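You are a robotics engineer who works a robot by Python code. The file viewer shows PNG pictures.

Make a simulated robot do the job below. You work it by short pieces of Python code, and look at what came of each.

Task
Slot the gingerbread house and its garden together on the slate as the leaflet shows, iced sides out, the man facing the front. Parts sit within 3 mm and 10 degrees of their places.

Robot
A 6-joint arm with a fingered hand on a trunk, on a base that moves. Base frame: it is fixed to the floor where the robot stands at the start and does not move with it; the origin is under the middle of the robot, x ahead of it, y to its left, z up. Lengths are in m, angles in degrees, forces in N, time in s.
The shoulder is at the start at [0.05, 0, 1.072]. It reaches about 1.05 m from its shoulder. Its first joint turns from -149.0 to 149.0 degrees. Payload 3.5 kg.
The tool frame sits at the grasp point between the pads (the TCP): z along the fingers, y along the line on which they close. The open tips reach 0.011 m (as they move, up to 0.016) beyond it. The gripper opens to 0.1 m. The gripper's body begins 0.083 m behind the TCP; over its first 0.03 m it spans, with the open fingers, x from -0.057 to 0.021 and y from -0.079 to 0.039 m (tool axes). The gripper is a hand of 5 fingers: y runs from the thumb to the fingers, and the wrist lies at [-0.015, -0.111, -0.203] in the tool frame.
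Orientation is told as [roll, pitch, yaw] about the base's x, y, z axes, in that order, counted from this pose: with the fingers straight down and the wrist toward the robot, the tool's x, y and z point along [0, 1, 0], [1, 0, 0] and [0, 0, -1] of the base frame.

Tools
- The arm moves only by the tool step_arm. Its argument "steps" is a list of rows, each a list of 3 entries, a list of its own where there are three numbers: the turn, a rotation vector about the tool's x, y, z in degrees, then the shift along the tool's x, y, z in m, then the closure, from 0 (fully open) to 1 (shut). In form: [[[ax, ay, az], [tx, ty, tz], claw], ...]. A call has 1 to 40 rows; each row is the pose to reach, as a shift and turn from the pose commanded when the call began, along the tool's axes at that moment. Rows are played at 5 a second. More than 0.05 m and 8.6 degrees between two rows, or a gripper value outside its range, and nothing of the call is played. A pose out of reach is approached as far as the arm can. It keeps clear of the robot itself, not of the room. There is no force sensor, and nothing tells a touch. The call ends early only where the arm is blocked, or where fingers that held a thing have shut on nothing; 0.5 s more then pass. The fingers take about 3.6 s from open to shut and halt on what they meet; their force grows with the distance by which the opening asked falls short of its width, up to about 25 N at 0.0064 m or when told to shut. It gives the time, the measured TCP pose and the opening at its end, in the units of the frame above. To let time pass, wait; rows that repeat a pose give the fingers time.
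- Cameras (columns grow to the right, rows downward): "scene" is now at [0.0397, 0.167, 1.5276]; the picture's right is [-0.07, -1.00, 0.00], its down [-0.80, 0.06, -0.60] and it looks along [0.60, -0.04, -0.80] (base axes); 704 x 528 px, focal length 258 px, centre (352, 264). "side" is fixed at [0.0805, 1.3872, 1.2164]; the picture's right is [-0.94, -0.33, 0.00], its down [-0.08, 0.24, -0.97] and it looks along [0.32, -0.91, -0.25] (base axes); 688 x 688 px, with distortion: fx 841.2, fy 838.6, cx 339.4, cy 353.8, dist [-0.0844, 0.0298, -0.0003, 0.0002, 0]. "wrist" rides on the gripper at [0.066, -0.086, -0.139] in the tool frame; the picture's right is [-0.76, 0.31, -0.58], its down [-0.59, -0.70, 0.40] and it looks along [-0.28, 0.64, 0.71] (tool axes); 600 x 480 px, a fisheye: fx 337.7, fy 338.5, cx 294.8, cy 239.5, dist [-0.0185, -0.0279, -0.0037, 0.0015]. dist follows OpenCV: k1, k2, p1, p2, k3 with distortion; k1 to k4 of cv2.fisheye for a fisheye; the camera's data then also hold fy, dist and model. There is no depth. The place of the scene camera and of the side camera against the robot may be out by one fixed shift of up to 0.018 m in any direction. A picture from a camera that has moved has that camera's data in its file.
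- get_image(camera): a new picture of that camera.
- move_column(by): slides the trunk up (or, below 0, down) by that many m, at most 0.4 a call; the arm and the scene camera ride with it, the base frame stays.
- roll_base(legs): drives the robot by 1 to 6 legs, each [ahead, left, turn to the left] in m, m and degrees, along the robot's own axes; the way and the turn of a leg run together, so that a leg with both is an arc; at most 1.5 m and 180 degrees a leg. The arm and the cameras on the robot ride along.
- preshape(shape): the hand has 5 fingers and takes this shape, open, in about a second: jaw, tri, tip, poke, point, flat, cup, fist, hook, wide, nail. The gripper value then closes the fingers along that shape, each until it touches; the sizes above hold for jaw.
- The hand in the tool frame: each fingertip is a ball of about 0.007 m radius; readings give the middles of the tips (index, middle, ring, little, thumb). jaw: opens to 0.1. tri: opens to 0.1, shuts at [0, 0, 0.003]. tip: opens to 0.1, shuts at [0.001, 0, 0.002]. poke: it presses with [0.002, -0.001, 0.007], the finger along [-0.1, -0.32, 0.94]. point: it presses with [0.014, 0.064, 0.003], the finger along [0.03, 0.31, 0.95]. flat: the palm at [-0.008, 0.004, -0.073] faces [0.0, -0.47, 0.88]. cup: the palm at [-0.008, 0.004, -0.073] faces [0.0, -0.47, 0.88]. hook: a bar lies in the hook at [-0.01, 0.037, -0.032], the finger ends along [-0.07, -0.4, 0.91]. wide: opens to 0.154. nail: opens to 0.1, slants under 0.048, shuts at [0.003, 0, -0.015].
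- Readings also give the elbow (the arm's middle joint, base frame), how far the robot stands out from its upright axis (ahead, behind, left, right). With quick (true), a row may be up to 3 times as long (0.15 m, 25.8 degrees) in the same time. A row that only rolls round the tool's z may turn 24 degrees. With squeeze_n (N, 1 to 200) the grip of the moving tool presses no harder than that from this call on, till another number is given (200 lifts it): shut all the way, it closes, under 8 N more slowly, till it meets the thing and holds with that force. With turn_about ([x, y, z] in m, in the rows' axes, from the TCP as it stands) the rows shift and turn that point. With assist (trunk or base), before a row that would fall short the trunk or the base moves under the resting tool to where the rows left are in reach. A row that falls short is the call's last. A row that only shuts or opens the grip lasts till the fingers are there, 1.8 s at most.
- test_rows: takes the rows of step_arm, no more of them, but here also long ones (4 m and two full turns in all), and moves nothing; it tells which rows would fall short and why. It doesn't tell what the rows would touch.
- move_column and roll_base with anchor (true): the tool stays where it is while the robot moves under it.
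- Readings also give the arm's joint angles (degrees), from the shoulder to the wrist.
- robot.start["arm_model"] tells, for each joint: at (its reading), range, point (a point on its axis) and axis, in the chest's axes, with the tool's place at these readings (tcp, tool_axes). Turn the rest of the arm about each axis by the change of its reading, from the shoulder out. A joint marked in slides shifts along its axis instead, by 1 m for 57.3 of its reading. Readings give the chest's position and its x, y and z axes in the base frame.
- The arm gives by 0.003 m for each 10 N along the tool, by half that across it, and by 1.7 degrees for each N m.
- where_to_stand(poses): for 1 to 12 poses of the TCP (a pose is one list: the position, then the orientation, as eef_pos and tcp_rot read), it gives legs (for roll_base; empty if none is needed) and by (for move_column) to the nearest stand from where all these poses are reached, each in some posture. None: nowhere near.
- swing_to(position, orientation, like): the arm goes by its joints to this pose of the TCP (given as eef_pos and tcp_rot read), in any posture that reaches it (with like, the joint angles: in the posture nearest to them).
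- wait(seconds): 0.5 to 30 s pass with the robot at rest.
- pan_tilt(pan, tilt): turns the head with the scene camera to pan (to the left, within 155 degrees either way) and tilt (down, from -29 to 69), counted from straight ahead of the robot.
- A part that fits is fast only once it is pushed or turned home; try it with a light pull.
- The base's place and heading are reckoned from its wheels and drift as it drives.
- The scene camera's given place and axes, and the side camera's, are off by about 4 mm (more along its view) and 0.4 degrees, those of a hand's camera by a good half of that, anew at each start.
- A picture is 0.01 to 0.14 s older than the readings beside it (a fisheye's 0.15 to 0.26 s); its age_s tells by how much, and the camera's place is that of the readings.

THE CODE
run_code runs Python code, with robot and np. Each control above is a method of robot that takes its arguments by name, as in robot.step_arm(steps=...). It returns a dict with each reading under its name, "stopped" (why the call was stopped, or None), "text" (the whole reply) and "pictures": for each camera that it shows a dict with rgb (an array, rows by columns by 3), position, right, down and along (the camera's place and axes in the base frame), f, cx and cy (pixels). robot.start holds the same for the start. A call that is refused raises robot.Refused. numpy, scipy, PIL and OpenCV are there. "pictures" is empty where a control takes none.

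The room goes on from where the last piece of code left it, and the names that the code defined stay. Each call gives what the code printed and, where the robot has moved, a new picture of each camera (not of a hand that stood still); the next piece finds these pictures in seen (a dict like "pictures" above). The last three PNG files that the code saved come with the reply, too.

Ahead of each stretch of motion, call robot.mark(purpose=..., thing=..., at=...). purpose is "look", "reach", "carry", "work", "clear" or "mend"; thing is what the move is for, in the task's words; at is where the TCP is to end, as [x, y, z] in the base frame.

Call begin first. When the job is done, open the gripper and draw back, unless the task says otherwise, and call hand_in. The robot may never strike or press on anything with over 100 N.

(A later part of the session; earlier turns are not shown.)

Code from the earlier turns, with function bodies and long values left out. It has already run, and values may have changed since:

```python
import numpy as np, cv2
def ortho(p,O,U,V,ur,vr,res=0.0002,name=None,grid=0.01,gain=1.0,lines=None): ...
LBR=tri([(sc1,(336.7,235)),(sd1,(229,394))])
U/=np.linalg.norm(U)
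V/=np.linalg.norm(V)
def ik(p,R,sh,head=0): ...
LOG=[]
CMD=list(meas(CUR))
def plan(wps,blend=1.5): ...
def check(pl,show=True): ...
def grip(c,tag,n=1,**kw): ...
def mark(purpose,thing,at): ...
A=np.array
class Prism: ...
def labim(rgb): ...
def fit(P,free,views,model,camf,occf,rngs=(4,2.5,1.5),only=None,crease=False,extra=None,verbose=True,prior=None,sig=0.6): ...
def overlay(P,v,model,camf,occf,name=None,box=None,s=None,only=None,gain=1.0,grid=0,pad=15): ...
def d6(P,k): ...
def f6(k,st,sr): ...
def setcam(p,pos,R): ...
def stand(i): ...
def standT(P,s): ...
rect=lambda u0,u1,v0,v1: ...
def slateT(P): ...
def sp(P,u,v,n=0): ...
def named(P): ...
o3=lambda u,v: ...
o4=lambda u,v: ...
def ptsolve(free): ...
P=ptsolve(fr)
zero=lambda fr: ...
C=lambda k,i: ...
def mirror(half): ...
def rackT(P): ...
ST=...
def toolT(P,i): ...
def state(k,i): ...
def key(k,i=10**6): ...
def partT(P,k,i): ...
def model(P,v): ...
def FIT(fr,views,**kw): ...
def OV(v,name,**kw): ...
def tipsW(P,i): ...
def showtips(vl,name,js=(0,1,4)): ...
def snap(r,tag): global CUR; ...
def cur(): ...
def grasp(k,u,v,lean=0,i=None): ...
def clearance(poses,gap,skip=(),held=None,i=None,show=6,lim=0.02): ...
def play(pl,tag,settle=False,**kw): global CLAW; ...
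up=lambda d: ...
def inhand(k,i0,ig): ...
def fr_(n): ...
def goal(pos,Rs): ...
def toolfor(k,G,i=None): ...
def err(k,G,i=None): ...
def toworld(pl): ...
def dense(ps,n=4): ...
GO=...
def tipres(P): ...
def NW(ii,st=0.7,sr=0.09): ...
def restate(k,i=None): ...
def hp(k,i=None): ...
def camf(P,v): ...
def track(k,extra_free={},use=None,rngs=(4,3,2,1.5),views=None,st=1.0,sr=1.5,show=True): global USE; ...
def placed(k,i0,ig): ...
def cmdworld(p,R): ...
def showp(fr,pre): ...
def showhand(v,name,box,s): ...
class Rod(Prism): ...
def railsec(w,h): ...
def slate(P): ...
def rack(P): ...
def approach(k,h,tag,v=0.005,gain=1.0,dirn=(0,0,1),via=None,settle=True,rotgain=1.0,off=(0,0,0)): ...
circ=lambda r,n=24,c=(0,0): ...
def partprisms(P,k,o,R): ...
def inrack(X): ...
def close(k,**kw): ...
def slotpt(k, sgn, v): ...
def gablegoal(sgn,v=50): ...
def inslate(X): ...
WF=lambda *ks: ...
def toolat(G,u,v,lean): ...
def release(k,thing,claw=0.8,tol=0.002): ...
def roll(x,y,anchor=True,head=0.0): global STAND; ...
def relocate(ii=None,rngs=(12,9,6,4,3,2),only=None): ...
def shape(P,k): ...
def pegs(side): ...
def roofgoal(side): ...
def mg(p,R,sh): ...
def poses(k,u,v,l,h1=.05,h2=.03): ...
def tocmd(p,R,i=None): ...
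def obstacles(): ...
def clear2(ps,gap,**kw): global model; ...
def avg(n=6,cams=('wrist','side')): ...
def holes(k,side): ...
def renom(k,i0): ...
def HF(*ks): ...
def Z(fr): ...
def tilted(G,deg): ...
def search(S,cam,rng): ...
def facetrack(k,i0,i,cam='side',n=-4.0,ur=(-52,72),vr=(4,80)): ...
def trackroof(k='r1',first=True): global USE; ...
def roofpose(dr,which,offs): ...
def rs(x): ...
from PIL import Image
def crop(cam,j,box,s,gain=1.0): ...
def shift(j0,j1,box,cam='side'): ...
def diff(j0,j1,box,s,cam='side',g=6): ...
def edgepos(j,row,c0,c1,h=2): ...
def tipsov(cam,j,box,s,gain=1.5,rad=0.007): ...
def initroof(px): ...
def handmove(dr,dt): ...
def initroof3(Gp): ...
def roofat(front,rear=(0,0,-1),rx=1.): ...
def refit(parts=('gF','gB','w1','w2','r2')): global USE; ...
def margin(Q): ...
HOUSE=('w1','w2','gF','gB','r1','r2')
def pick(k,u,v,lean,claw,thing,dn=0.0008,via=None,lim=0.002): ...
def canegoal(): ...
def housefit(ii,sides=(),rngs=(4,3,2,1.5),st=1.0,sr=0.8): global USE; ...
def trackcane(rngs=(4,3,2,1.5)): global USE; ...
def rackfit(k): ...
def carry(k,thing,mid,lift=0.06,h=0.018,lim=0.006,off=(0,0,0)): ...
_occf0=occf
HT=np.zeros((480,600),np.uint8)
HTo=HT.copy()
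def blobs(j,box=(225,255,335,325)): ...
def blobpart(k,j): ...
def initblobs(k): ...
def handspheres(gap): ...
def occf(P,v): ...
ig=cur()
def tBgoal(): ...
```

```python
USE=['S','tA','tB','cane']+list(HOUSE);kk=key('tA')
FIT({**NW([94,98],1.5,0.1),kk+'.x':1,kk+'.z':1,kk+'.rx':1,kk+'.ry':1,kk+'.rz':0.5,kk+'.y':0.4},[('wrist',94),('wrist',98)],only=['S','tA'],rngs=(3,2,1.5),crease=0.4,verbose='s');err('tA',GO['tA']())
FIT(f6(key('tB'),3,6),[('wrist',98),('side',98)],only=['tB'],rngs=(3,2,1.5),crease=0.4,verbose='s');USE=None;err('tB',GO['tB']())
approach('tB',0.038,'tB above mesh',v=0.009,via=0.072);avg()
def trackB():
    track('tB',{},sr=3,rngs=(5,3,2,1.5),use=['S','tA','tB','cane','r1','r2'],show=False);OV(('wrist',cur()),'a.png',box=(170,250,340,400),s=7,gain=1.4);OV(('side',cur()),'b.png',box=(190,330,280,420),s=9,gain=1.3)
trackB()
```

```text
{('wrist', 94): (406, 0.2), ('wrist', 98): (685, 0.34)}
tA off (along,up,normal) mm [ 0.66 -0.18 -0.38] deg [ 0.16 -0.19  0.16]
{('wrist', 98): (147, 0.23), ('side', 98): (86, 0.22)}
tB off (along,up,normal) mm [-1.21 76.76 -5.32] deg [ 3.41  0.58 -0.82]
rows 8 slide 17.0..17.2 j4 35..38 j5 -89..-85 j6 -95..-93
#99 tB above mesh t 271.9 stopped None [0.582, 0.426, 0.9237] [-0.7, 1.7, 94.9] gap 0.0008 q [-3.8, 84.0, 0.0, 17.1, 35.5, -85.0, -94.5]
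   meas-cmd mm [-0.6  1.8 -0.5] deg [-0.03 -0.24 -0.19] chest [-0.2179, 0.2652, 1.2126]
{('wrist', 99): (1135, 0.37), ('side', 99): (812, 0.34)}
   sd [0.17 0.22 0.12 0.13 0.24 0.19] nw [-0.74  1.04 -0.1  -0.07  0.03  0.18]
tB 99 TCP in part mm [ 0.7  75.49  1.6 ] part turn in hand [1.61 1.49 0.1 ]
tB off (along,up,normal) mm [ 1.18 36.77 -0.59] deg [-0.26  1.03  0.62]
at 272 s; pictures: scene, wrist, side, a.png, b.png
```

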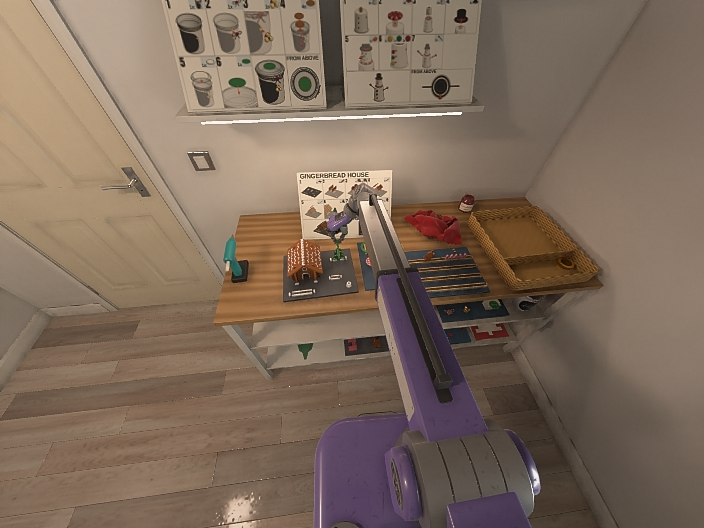

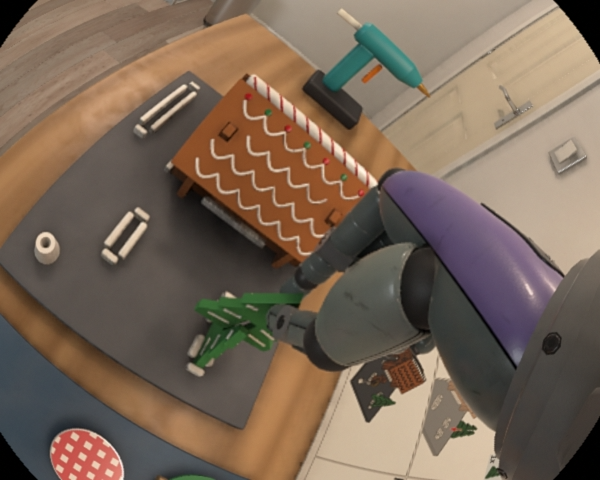

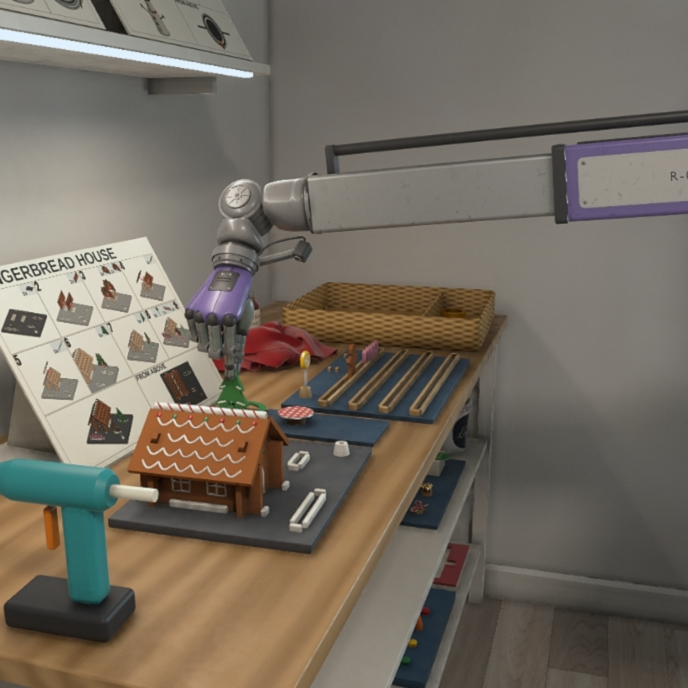

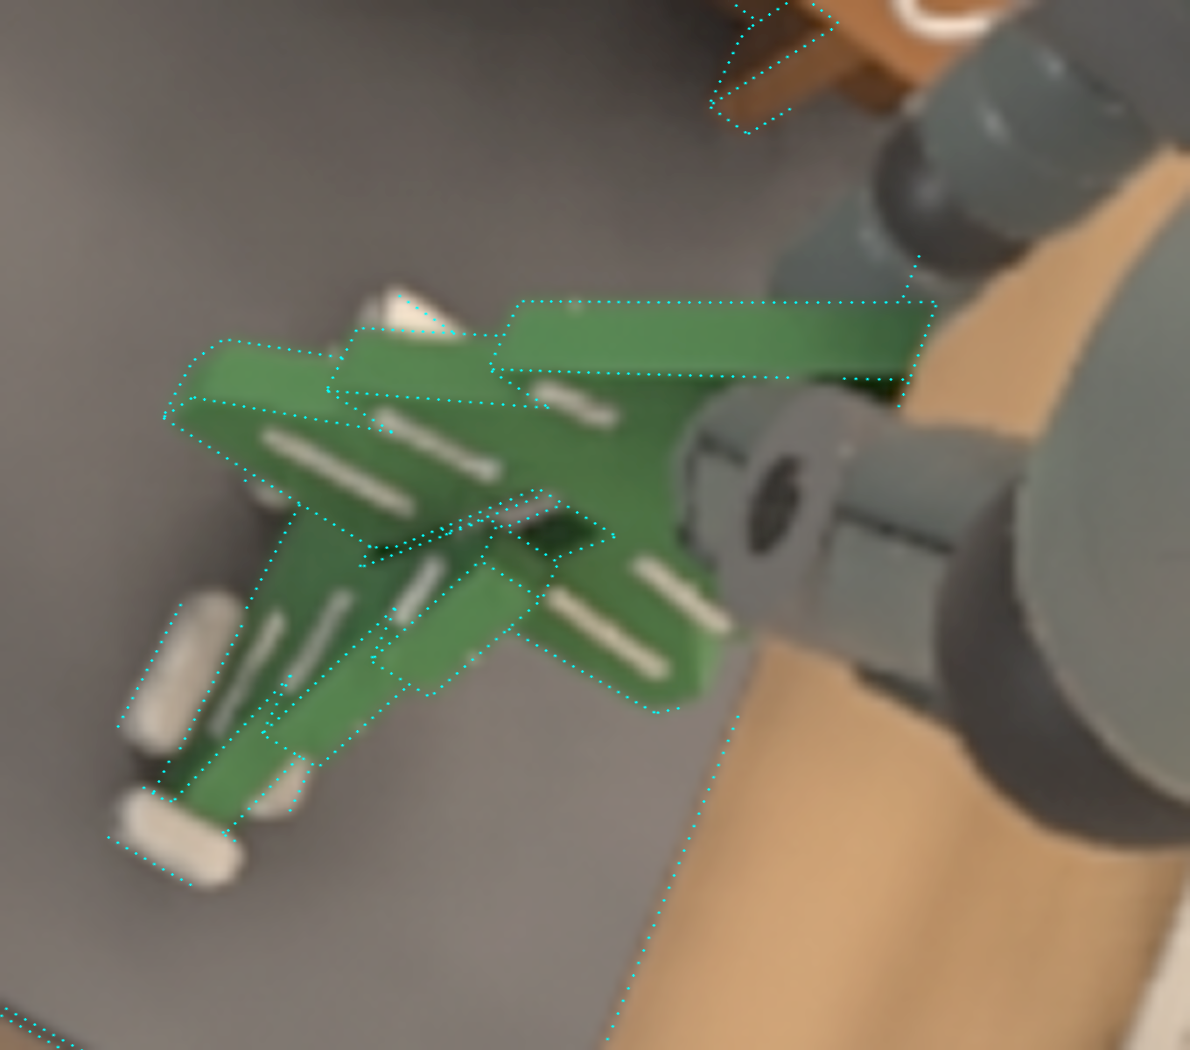

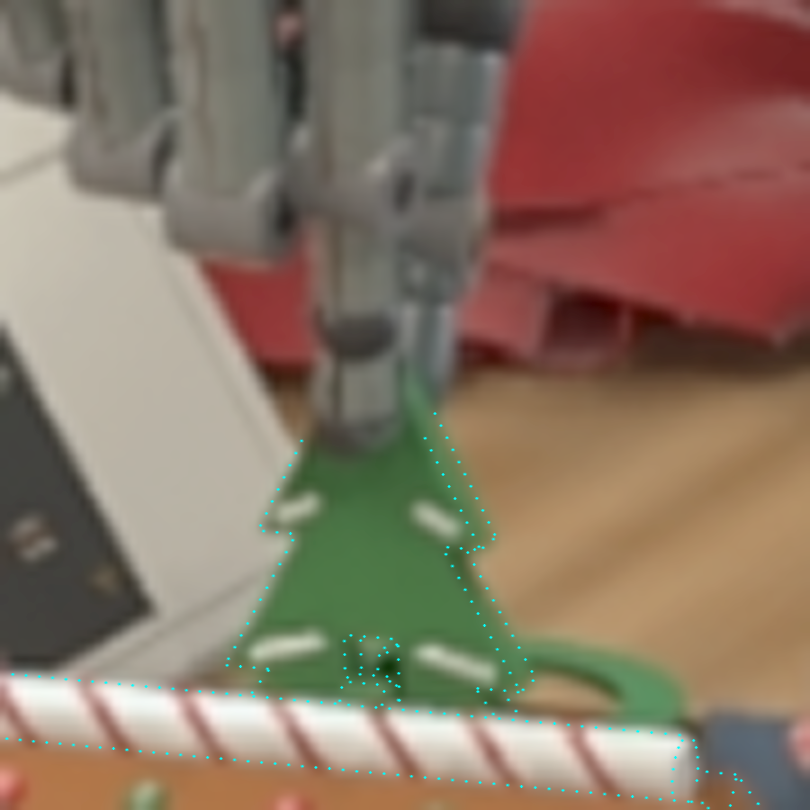

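```python
approach('tB',0.026,'tB meshing',v=0.003,via=0.0358,gain=0.8,rotgain=0.7);avg();trackB()
```

```text
rows 5 slide 17.1..17.2 j4 36..36 j5 -85..-85 j6 -94..-94
#100 tB meshing t 273.5 stopped None [0.5819, 0.4254, 0.9133] [0.0, 1.7, 94.5] gap 0.0008 q [-3.7, 83.3, 0.0, 17.2, 35.6, -84.6, -94.3]
   meas-cmd mm [-0.4  1.9 -0.1] deg [-0.23  0.    0.11] chest [-0.2179, 0.2651, 1.2126]
{('wrist', 100): (1104, 0.33), ('side', 100): (792, 0.37)}
   sd [0.19 0.27 0.14 0.13 0.26 0.2 ] nw [ 0.02 -0.05 -0.22 -0.14 -0.05  0.14]
tB 100 TCP in part mm [ 0.49 75.8   1.82] part turn in hand [ 1.71  1.54 -0.01]
tB off (along,up,normal) mm [-0.26 26.95  0.34] deg [-0.03  0.58  0.01]
at 274 s; pictures: scene, wrist, side, a.png, b.png
```

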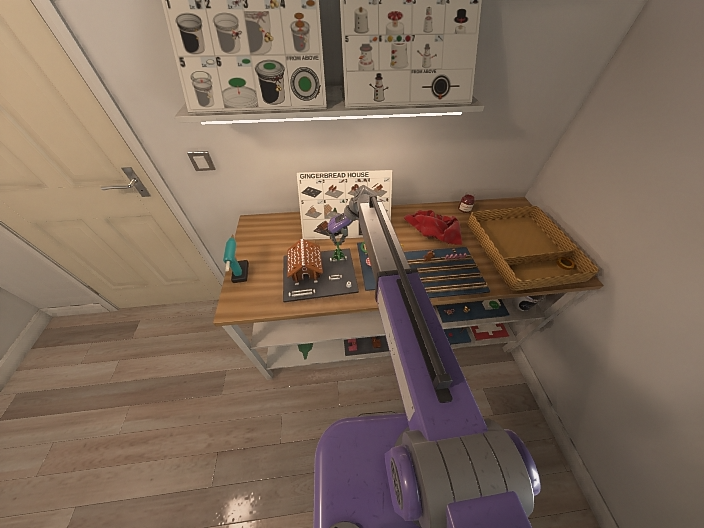

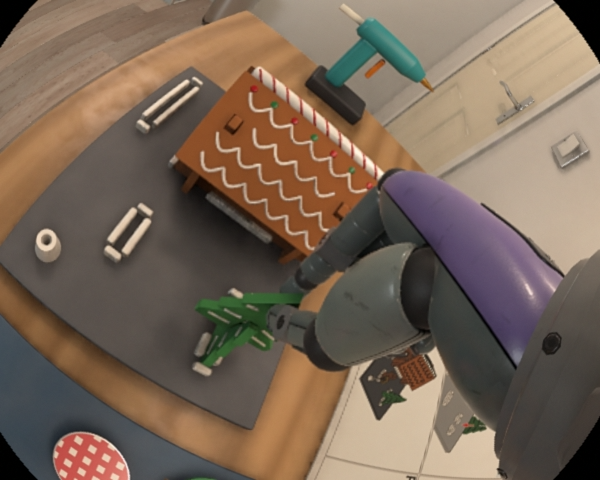

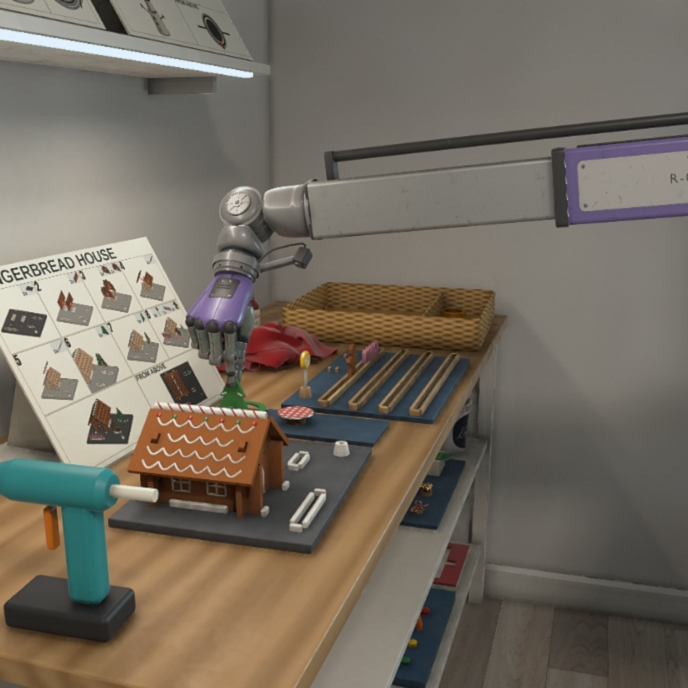

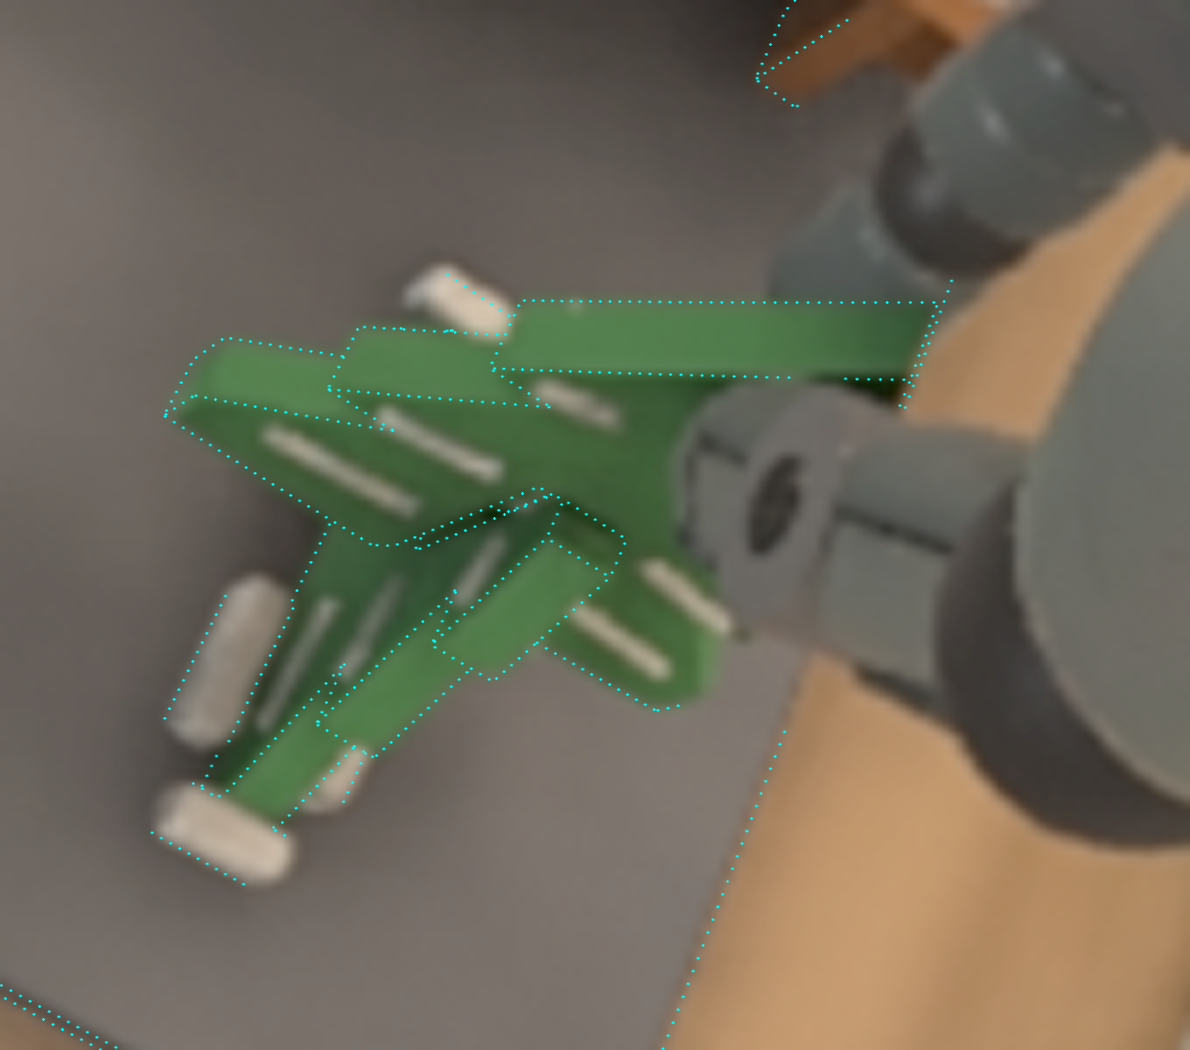

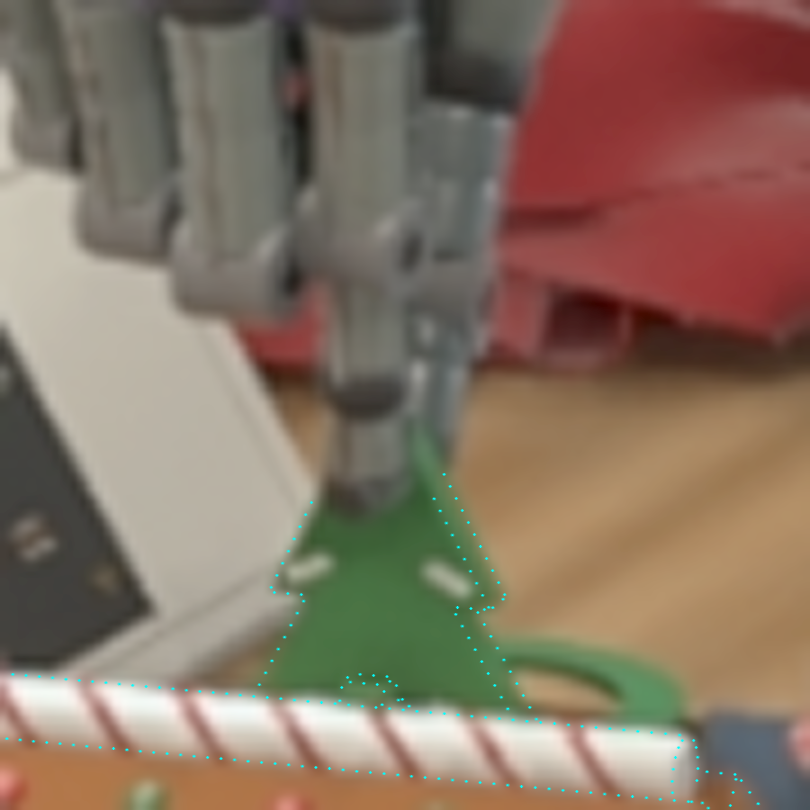

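```python
approach('tB',0.0018,'tB in',v=0.005,gain=0.5,rotgain=0);avg();trackB();t,Rt=toolT(P,cur());clear2([(t,Rt)],0.003,skip=('tB',))
```

```text
rows 7 slide 17.2..17.4 j4 36..36 j5 -84..-83 j6 -95..-94
#101 tB in t 275.7 stopped None [0.5824, 0.4255, 0.8892] [0.0, 1.7, 94.5] gap 0.0009 q [-3.7, 81.4, 0.0, 17.4, 35.7, -83.1, -95.3]
   meas-cmd mm [-0.   1.9  0.9] deg [-0.23  0.    0.11] chest [-0.218, 0.2651, 1.2126]
{('wrist', 101): (1237, 0.34), ('side', 101): (773, 0.35)}
   sd [0.21 0.47 0.19 0.16 0.26 0.21] nw [ 0.34  0.75  0.42 -0.04 -0.08  0.13]
tB 101 TCP in part mm [ 0.27 76.24  2.12] part turn in hand [ 1.43  1.57 -0.11]
tB off (along,up,normal) mm [0.34 1.09 0.3 ] deg [-0.29  0.58 -0.07]
clearance mm: ['thumb-tA 0.3 @0', 'finger-tA 0.7 @0']
at 276 s; pictures: scene, wrist, side, a.png, b.png
```

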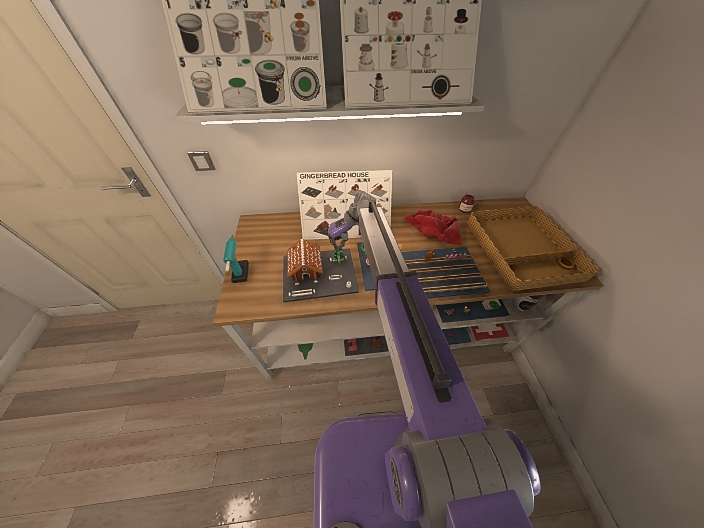

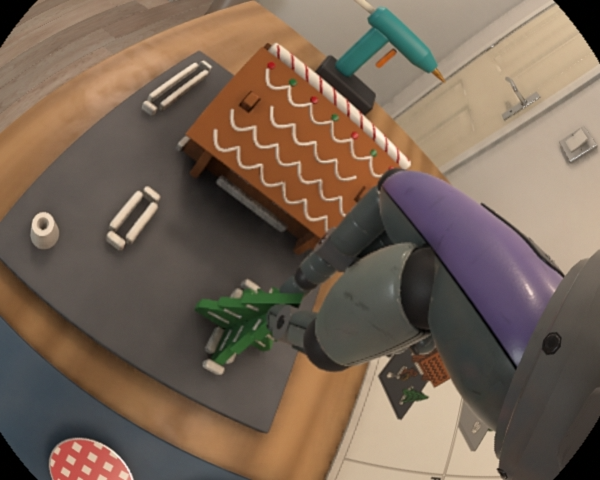

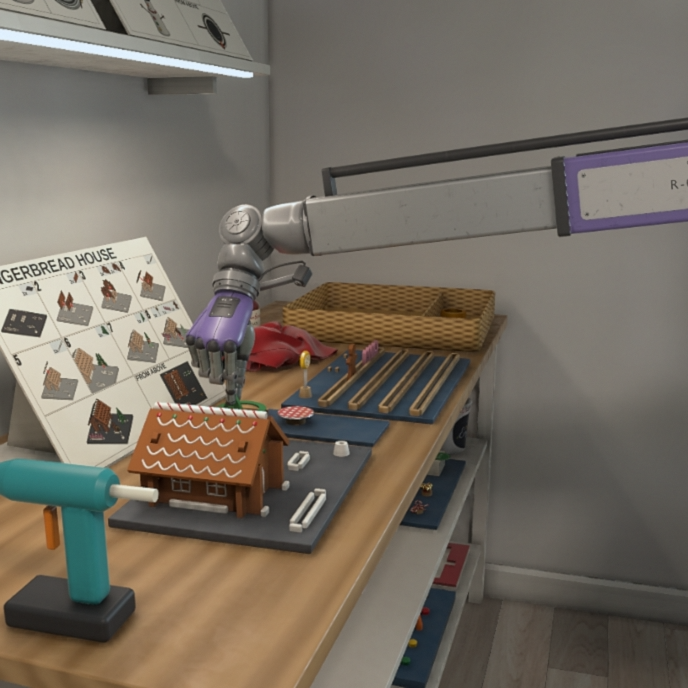

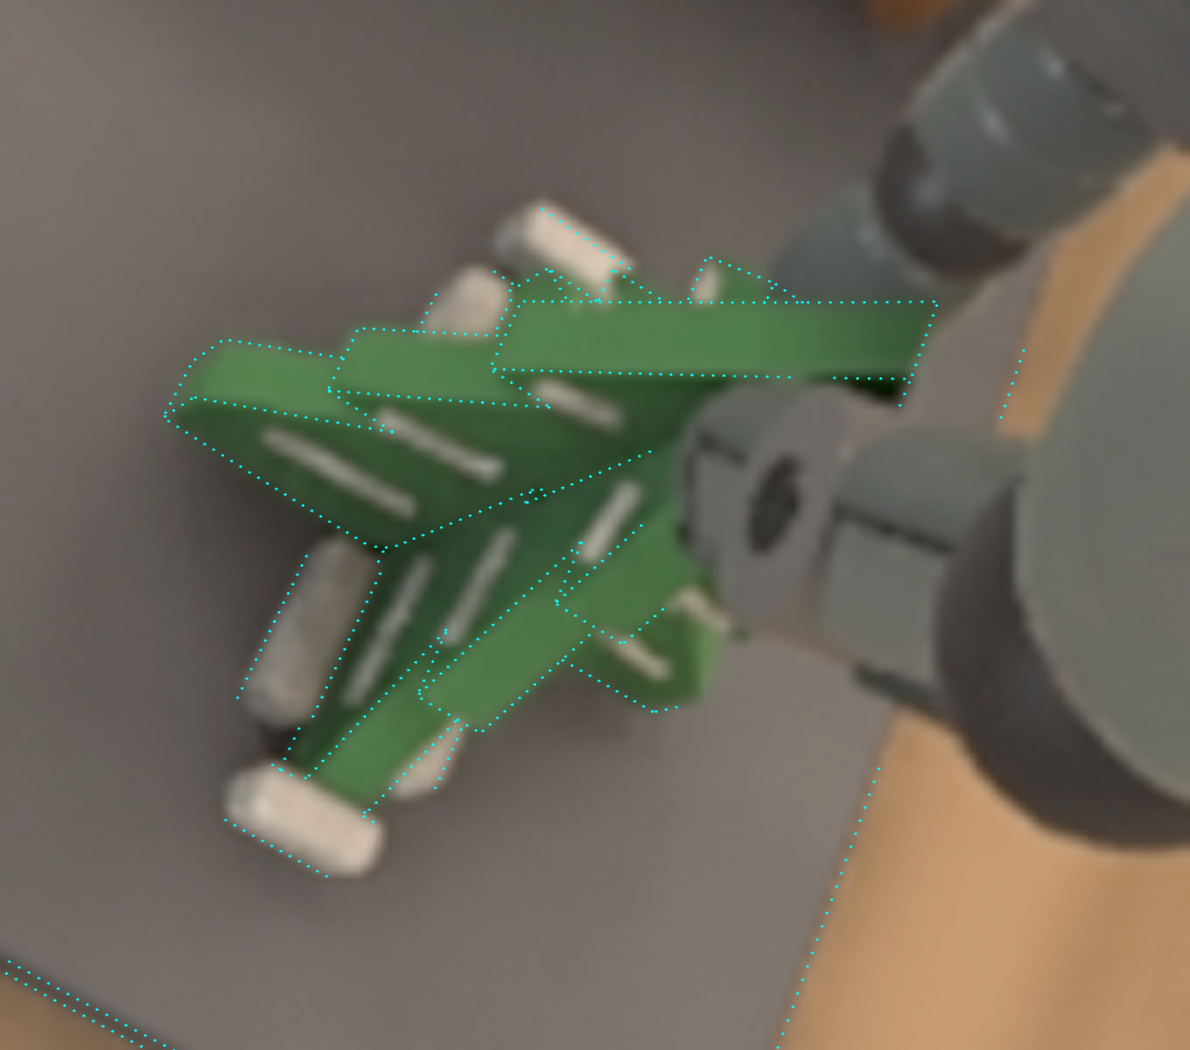

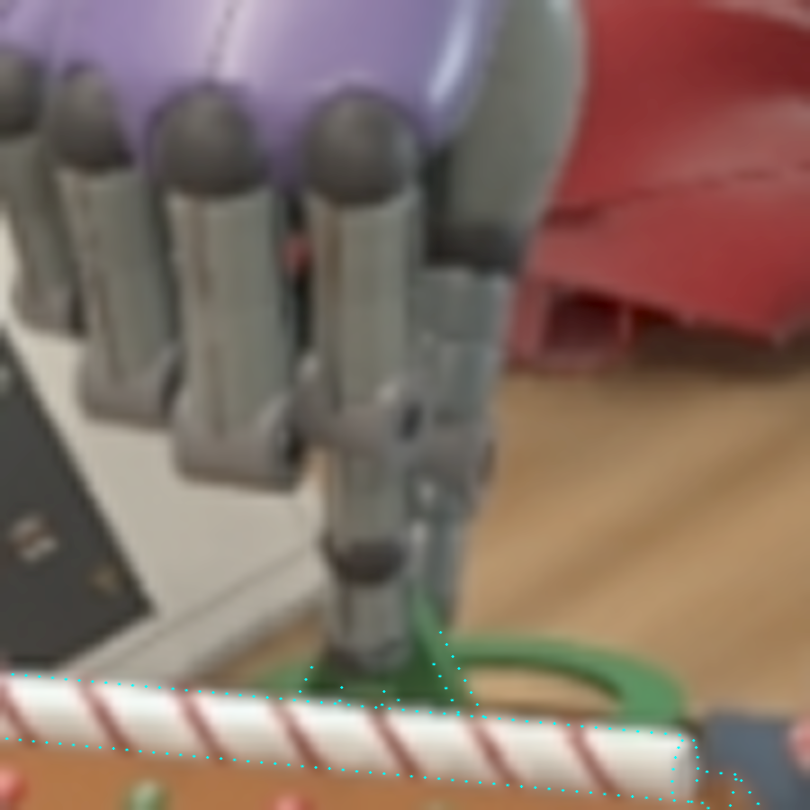

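```python
mark('clear','tree half with the bottom slot',toolT(P,cur())[0]+up(.04))
ig=cur();grip(0.78,'release tB',settle=True);avg();placed('tB',cur(),ig);trackB()
def stack(js,ur,vr,res):
    ims=[ortho(C('wrist',j),LBR[0],U,V,ur,vr,res,grid=0).astype(np.float32) for j in js];g=[cv2.cvtColor(m,cv2.COLOR_RGB2GRAY) for m in ims];out=[ims[0]]
    for m,gg in zip(ims[1:],g[1:]):
        Hm=np.eye(2,3,dtype=np.float32)
        for b in(61,21,5): cc,Hm=cv2.findTransformECC(g[0],gg,Hm,cv2.MOTION_AFFINE,(3,100,1e-6),None,b)
        out.append(cv2.warpAffine(m,Hm,m.shape[1::-1],flags=cv2.INTER_LINEAR|cv2.WARP_INVERSE_MAP,borderMode=cv2.BORDER_REPLICATE))
    m=np.mean(out,0);m=m+1.2*(m-cv2.GaussianBlur(m,(0,0),0.0008/res));return np.clip(m*1.15,0,255).astype(np.uint8)
Image.fromarray(stack([84,85,86,87,88,90,91],(-.375,-.25),(.01,.09),0.0001)).save('b.png')
Image.fromarray(stack([95,96,97],(-.115,-.005),(.095,.19),0.0001)).save('c.png')
```

```text
rows 1 slide 17.4..17.4 j4 36..36 j5 -83..-83 j6 -95..-95
#102 release tB t 278.0 stopped None [0.5823, 0.4255, 0.8891] [0.0, 1.7, 94.5] gap 0.0232 q [-3.7, 81.4, 0.0, 17.4, 35.7, -83.1, -95.3]
   meas-cmd mm [-0.1  1.9  0.8] deg [-0.23  0.    0.11] chest [-0.218, 0.2651, 1.2126]
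   tips [[-0.0011, 0.0183, 0.004], [-0.0077, -0.0117, -0.0327], [-0.0239, -0.0155, -0.0411], [-0.0327, -0.0163, -0.0486], [0.0, -0.0208, 0.0016]]
{('wrist', 102): (1199, 0.35), ('side', 102): (774, 0.35)}
   sd [0.23 0.32 0.18 0.15 0.33 0.21] nw [ 0.33  0.87  0.5  -0.07 -0.07  0.15]
tB 102 TCP in part mm [ 0.08 77.07  1.65] part turn in hand [1.63 0.78 0.  ]
tB off (along,up,normal) mm [0.6  0.1  0.47] deg [-0.12 -0.2   0.05]
at 278 s; pictures: scene, wrist, side, a.png, b.png, c.png
```

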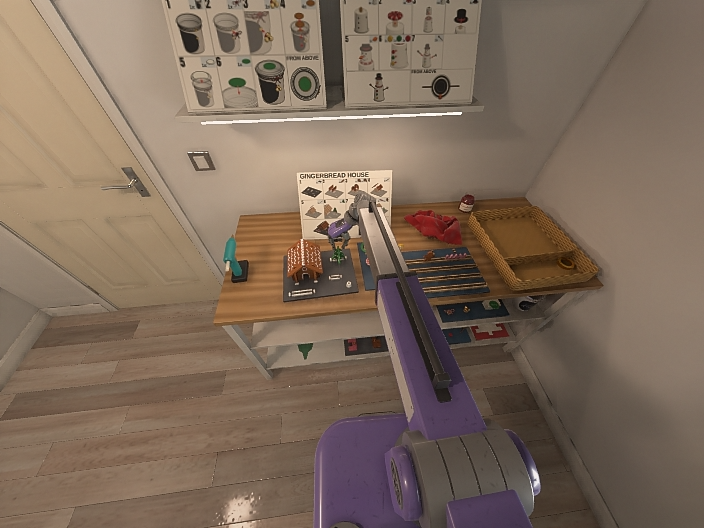

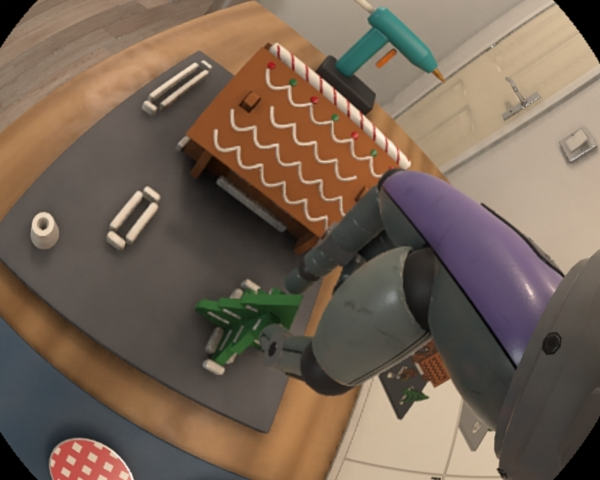

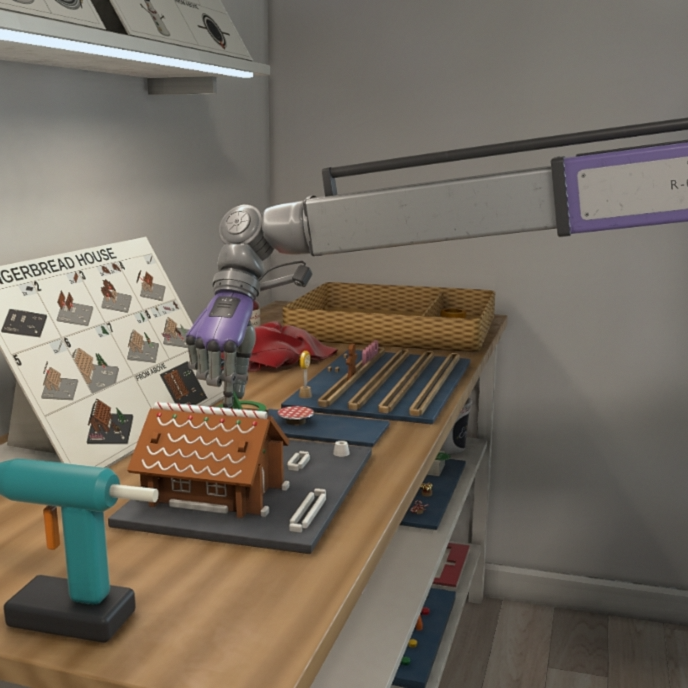

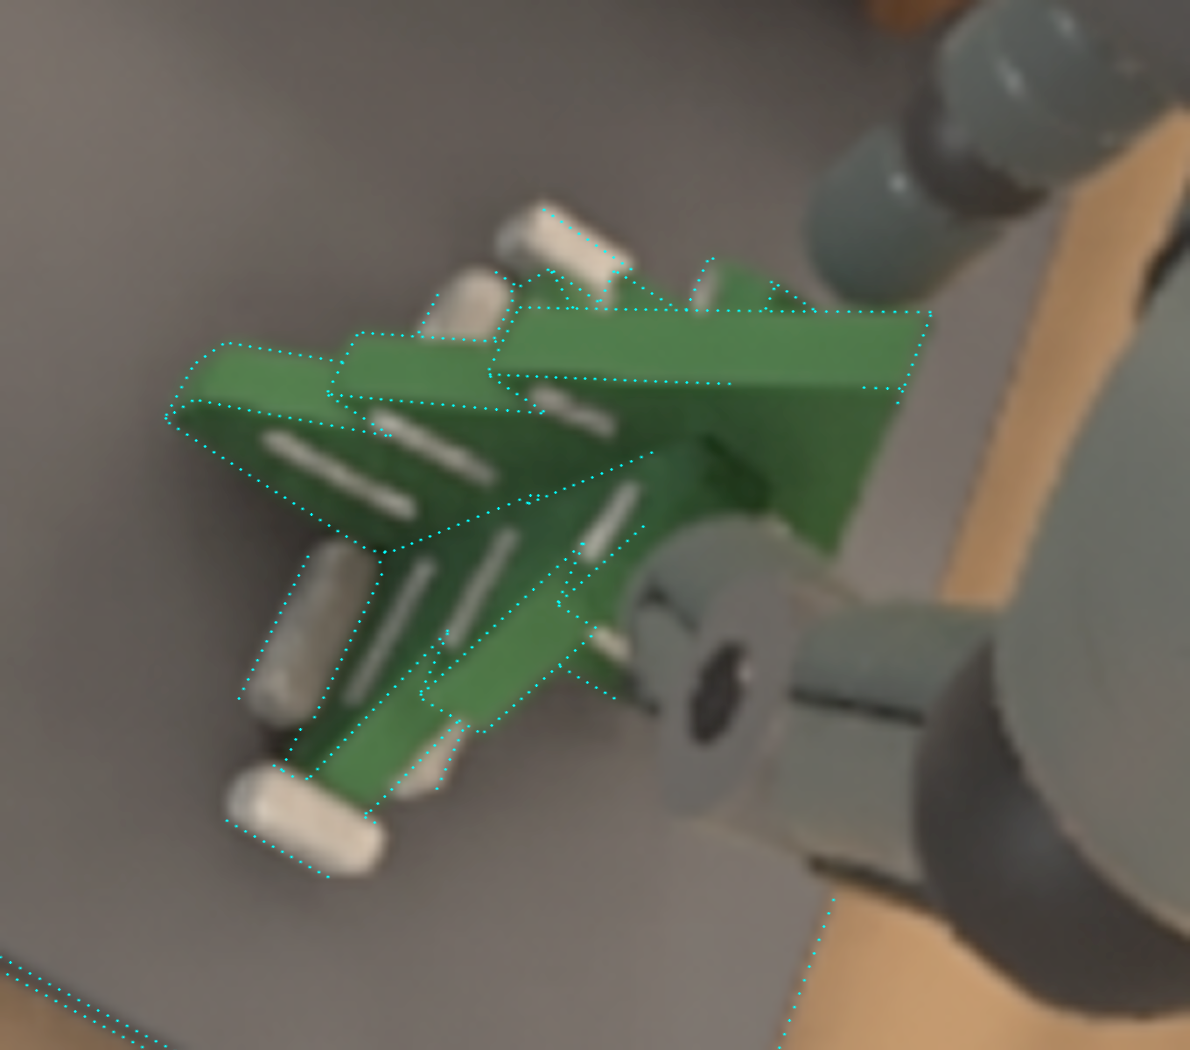

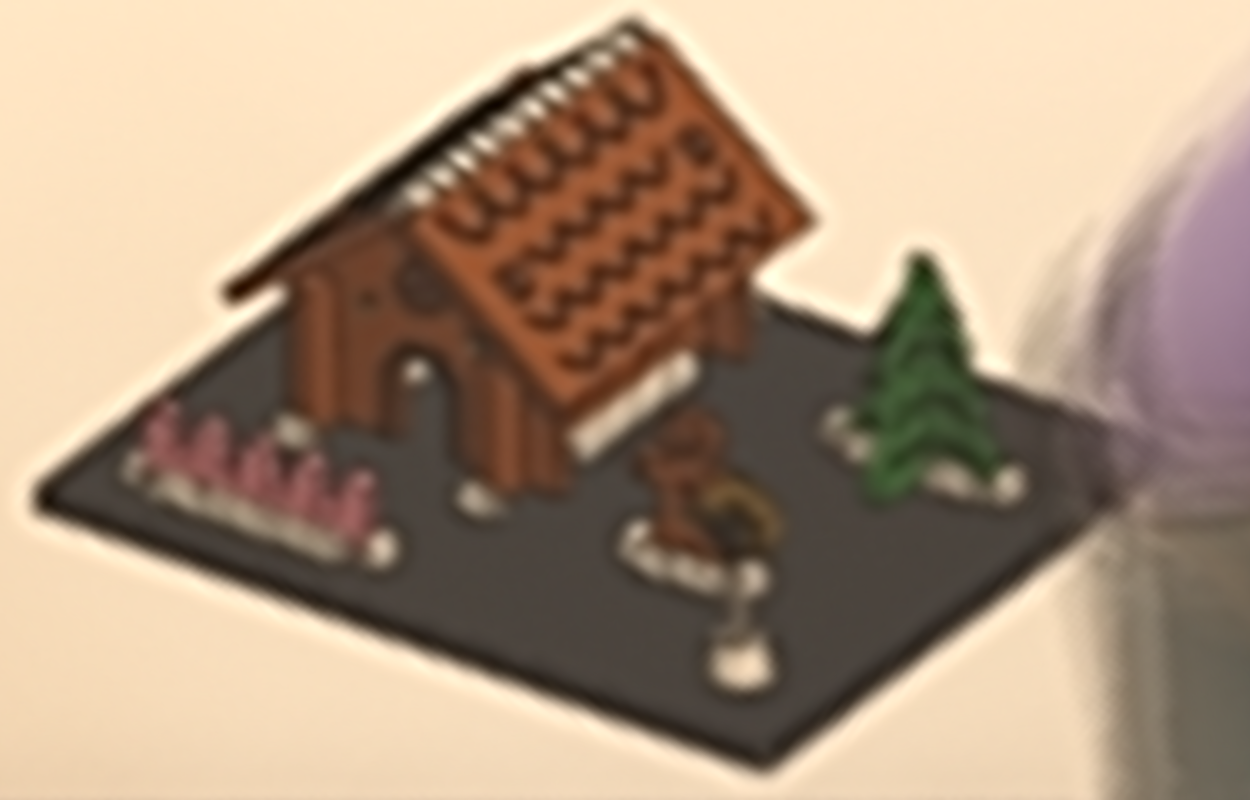

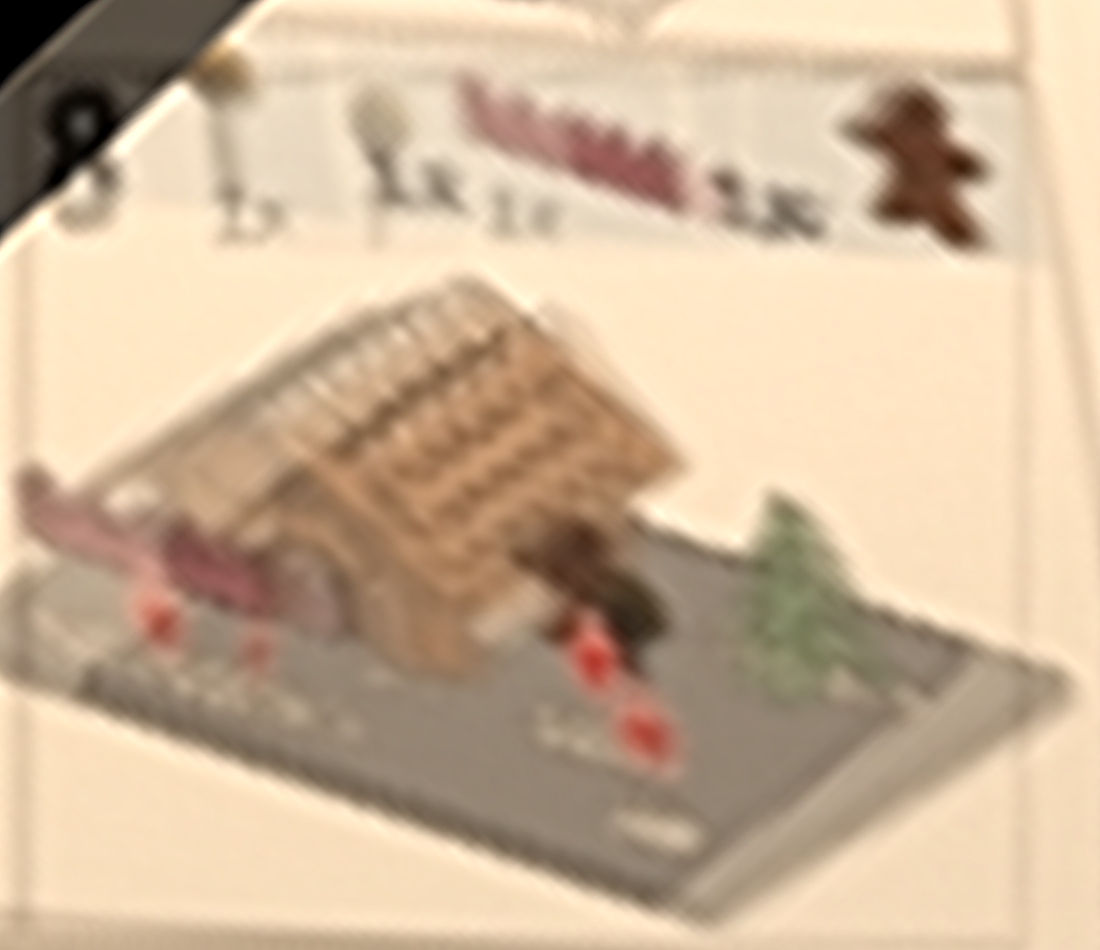

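```python
t,Rs=slateT(P);Gl=GO['lol']();ST['lol'].append((cur(),'slate',(Rs.T@(Gl[0]-t),Rs.T@Gl[1])))
for ln in(10,20,30):
    for v in(48,55):
        pw,Rw=toolat(GO['man'](),0,v,ln);print(ln,v,[np.round(ik(pw+up(h),Rw,A([-.1+.052,-.03,1.213]),0)).tolist() for h in(0,.05)]);clear2([(pw,Rw),(pw+up(.02),Rw),(pw+up(.05),Rw)],0.024,skip=('S',),lim=0.05)
        clear2([grasp('man',0,v,ln)],0.024,lim=0.03)
ST['lol'].pop()
```

```text
10 48 [[-35.0, 79.0, 0.0, 18.0, 26.0, -107.0, -152.0], [-35.0, 83.0, 0.0, 18.0, 27.0, -110.0, -150.0]]
clearance mm: ['finger-lol 23.6 @0', 'rest-lol 36.8 @0', 'rest-r2 40.0 @0', 'thumb-r2 41.0 @0', 'rest-gF 43.1 @0', 'finger-r2 45.2 @0']
clearance mm: ['rest-man 4.9 @0', 'thumb-man 7.6 @0', 'finger-man 8.3 @0', 'thumb-K 28.4 @0', 'finger-K 29.0 @0']
10 55 [[-35.0, 80.0, 0.0, 18.0, 26.0, -108.0, -151.0], [-35.0, 83.0, 0.0, 18.0, 27.0, -111.0, -150.0]]
clearance mm: ['finger-lol 26.2 @0', 'rest-lol 39.9 @0', 'thumb-r2 40.7 @0', 'finger-r2 44.9 @0', 'rest-r2 45.3 @0', 'rest-gF 46.7 @0']
clearance mm: ['thumb-man 7.6 @0', 'finger-man 8.3 @0', 'rest-man 11.8 @0']
20 48 [[-33.0, 78.0, 0.0, 17.0, 33.0, -104.0, -158.0], [-33.0, 82.0, 0.0, 17.0, 33.0, -107.0, -156.0]]
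clearance mm: ['finger-lol 18.1 @0', 'rest-lol 30.9 @0', 'thumb-r2 40.5 @0', 'finger-r2 44.7 @0', 'thumb-tB 46.7 @0', 'finger-cone 48.2 @0']
clearance mm: ['rest-man 5.2 @0', 'thumb-man 7.6 @0', 'finger-man 8.3 @0', 'thumb-K 28.5 @0', 'finger-K 28.9 @0']
20 55 [[-33.0, 79.0, 0.0, 17.0, 33.0, -105.0, -158.0], [-33.0, 83.0, 0.0, 17.0, 33.0, -108.0, -156.0]]
clearance mm: ['finger-lol 21.2 @0', 'rest-lol 34.4 @0', 'thumb-r2 40.2 @0', 'finger-r2 44.3 @0', 'thumb-tB 49.7 @0']
clearance mm: ['thumb-man 7.6 @0', 'finger-man 8.3 @0', 'rest-man 12.1 @0']
30 48 [[-31.0, 77.0, 0.0, 17.0, 39.0, -102.0, -165.0], [-31.0, 81.0, 0.0, 16.0, 40.0, -105.0, -162.0]]
clearance mm: ['finger-lol 12.4 @0', 'rest-lol 24.8 @0', 'thumb-r2 40.0 @0', 'finger-r2 44.1 @0', 'thumb-tB 45.0 @0', 'finger-cone 48.0 @0']
clearance mm: ['rest-man 4.7 @0', 'thumb-man 7.6 @0', 'finger-man 8.3 @0', 'thumb-K 28.8 @0', 'finger-K 29.0 @0']
30 55 [[-31.0, 78.0, 0.0, 17.0, 39.0, -102.0, -164.0], [-31.0, 81.0, 0.0, 16.0, 40.0, -105.0, -162.0]]
clearance mm: ['finger-lol 16.0 @0', 'rest-lol 28.6 @0', 'thumb-r2 39.8 @0', 'finger-r2 43.8 @0', 'thumb-tB 48.1 @0']
clearance mm: ['thumb-man 7.6 @0', 'finger-man 8.3 @0', 'rest-man 11.6 @0']
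at 278 s; pictures: none, as the robot has not moved
```

```python
pg,Rgp=grasp('lol',0,66.5,0);p,R=tocmd(pg+up(0.035),Rgp);p0=CMD[0].copy()
mark('reach','lollipop',pg)
pl=plan([(p0+up(.012),None,0.01),(p0+up(.04),None,0.025),(p+A([0,.03,.02]),R,0.04),(p,R,0.02)],1.8);check(pl)
c=clear2(dense(toworld(pl)[2:]),0.024,lim=0.03);assert min(v[0] for v in c.values())>0.006
play(pl,'over lol',settle=True);avg();i=cur();kk=key('lol')
fr={kk+'.x':1,kk+'.z':1,kk+'.rx':1.5,kk+'.ry':3,kk+'.rz':1.5,'l.h':1,'l.r':0.5,'l.t':1,'l.s':0.2}
js=[81,82,95,96,i];FIT({**NW(js,1.5,0.1),**fr},[('wrist',j) for j in js]+[('side',i)],only=['K','S','lol','man'],rngs=(4,3,2),crease=0.3,prior={q:P.get(q,0) for q in fr},verbose='s');hp('lol');print({q:round(P[q],2) for q in fr})
OV(('wrist',i),'a.png',box=(170,250,340,400),s=7,gain=1.4);OV(('side',i),'b.png',box=(285,335,325,405),s=12,gain=1.2)
```

```text
rows 19 slide 10.0..17.4 j4 9..36 j5 -84..-45 j6 -95..-15
clearance mm: ['finger-tB 13.4 @0', 'thumb-tB 18.6 @0', 'thumb-lol 18.6 @64', 'finger-lol 19.9 @64', 'finger-tA 29.7 @0']
rows 19 slide 10.0..17.4 j4 9..36 j5 -84..-45 j6 -95..-15
#103 over lol t 282.6 stopped None [0.5861, 0.1591, 0.9095] [0.0, -0.4, 1.3] gap 0.0232 q [11.3, 81.3, 0.0, 10.3, 10.3, -44.9, -17.1]
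   meas-cmd mm [-0.4  1.6 -1. ] deg [ 0.01  0.14 -0.23] chest [-0.2178, 0.2633, 1.213]
{('wrist', 81): (1847, 0.21), ('wrist', 82): (1584, 0.21), ('wrist', 95): (1499, 0.19), ('wrist', 96): (1441, 0.2), ('wrist', 103): (982, 0.25), ('side', 103): (1149, 0.23)}
lol 103 TCP in part mm [ 0.17 99.89 -0.28] part turn in hand [-0.43  0.74 -0.12]
{'lol@0.x': 0.08, 'lol@0.z': 0.43, 'lol@0.rx': 0.08, 'lol@0.ry': -0.8, 'lol@0.rz': -0.01, 'l.h': 62.57, 'l.r': 14.93, 'l.t': 4.79, 'l.s': 2.61}
at 283 s; pictures: scene, wrist, side, a.png, b.png
```

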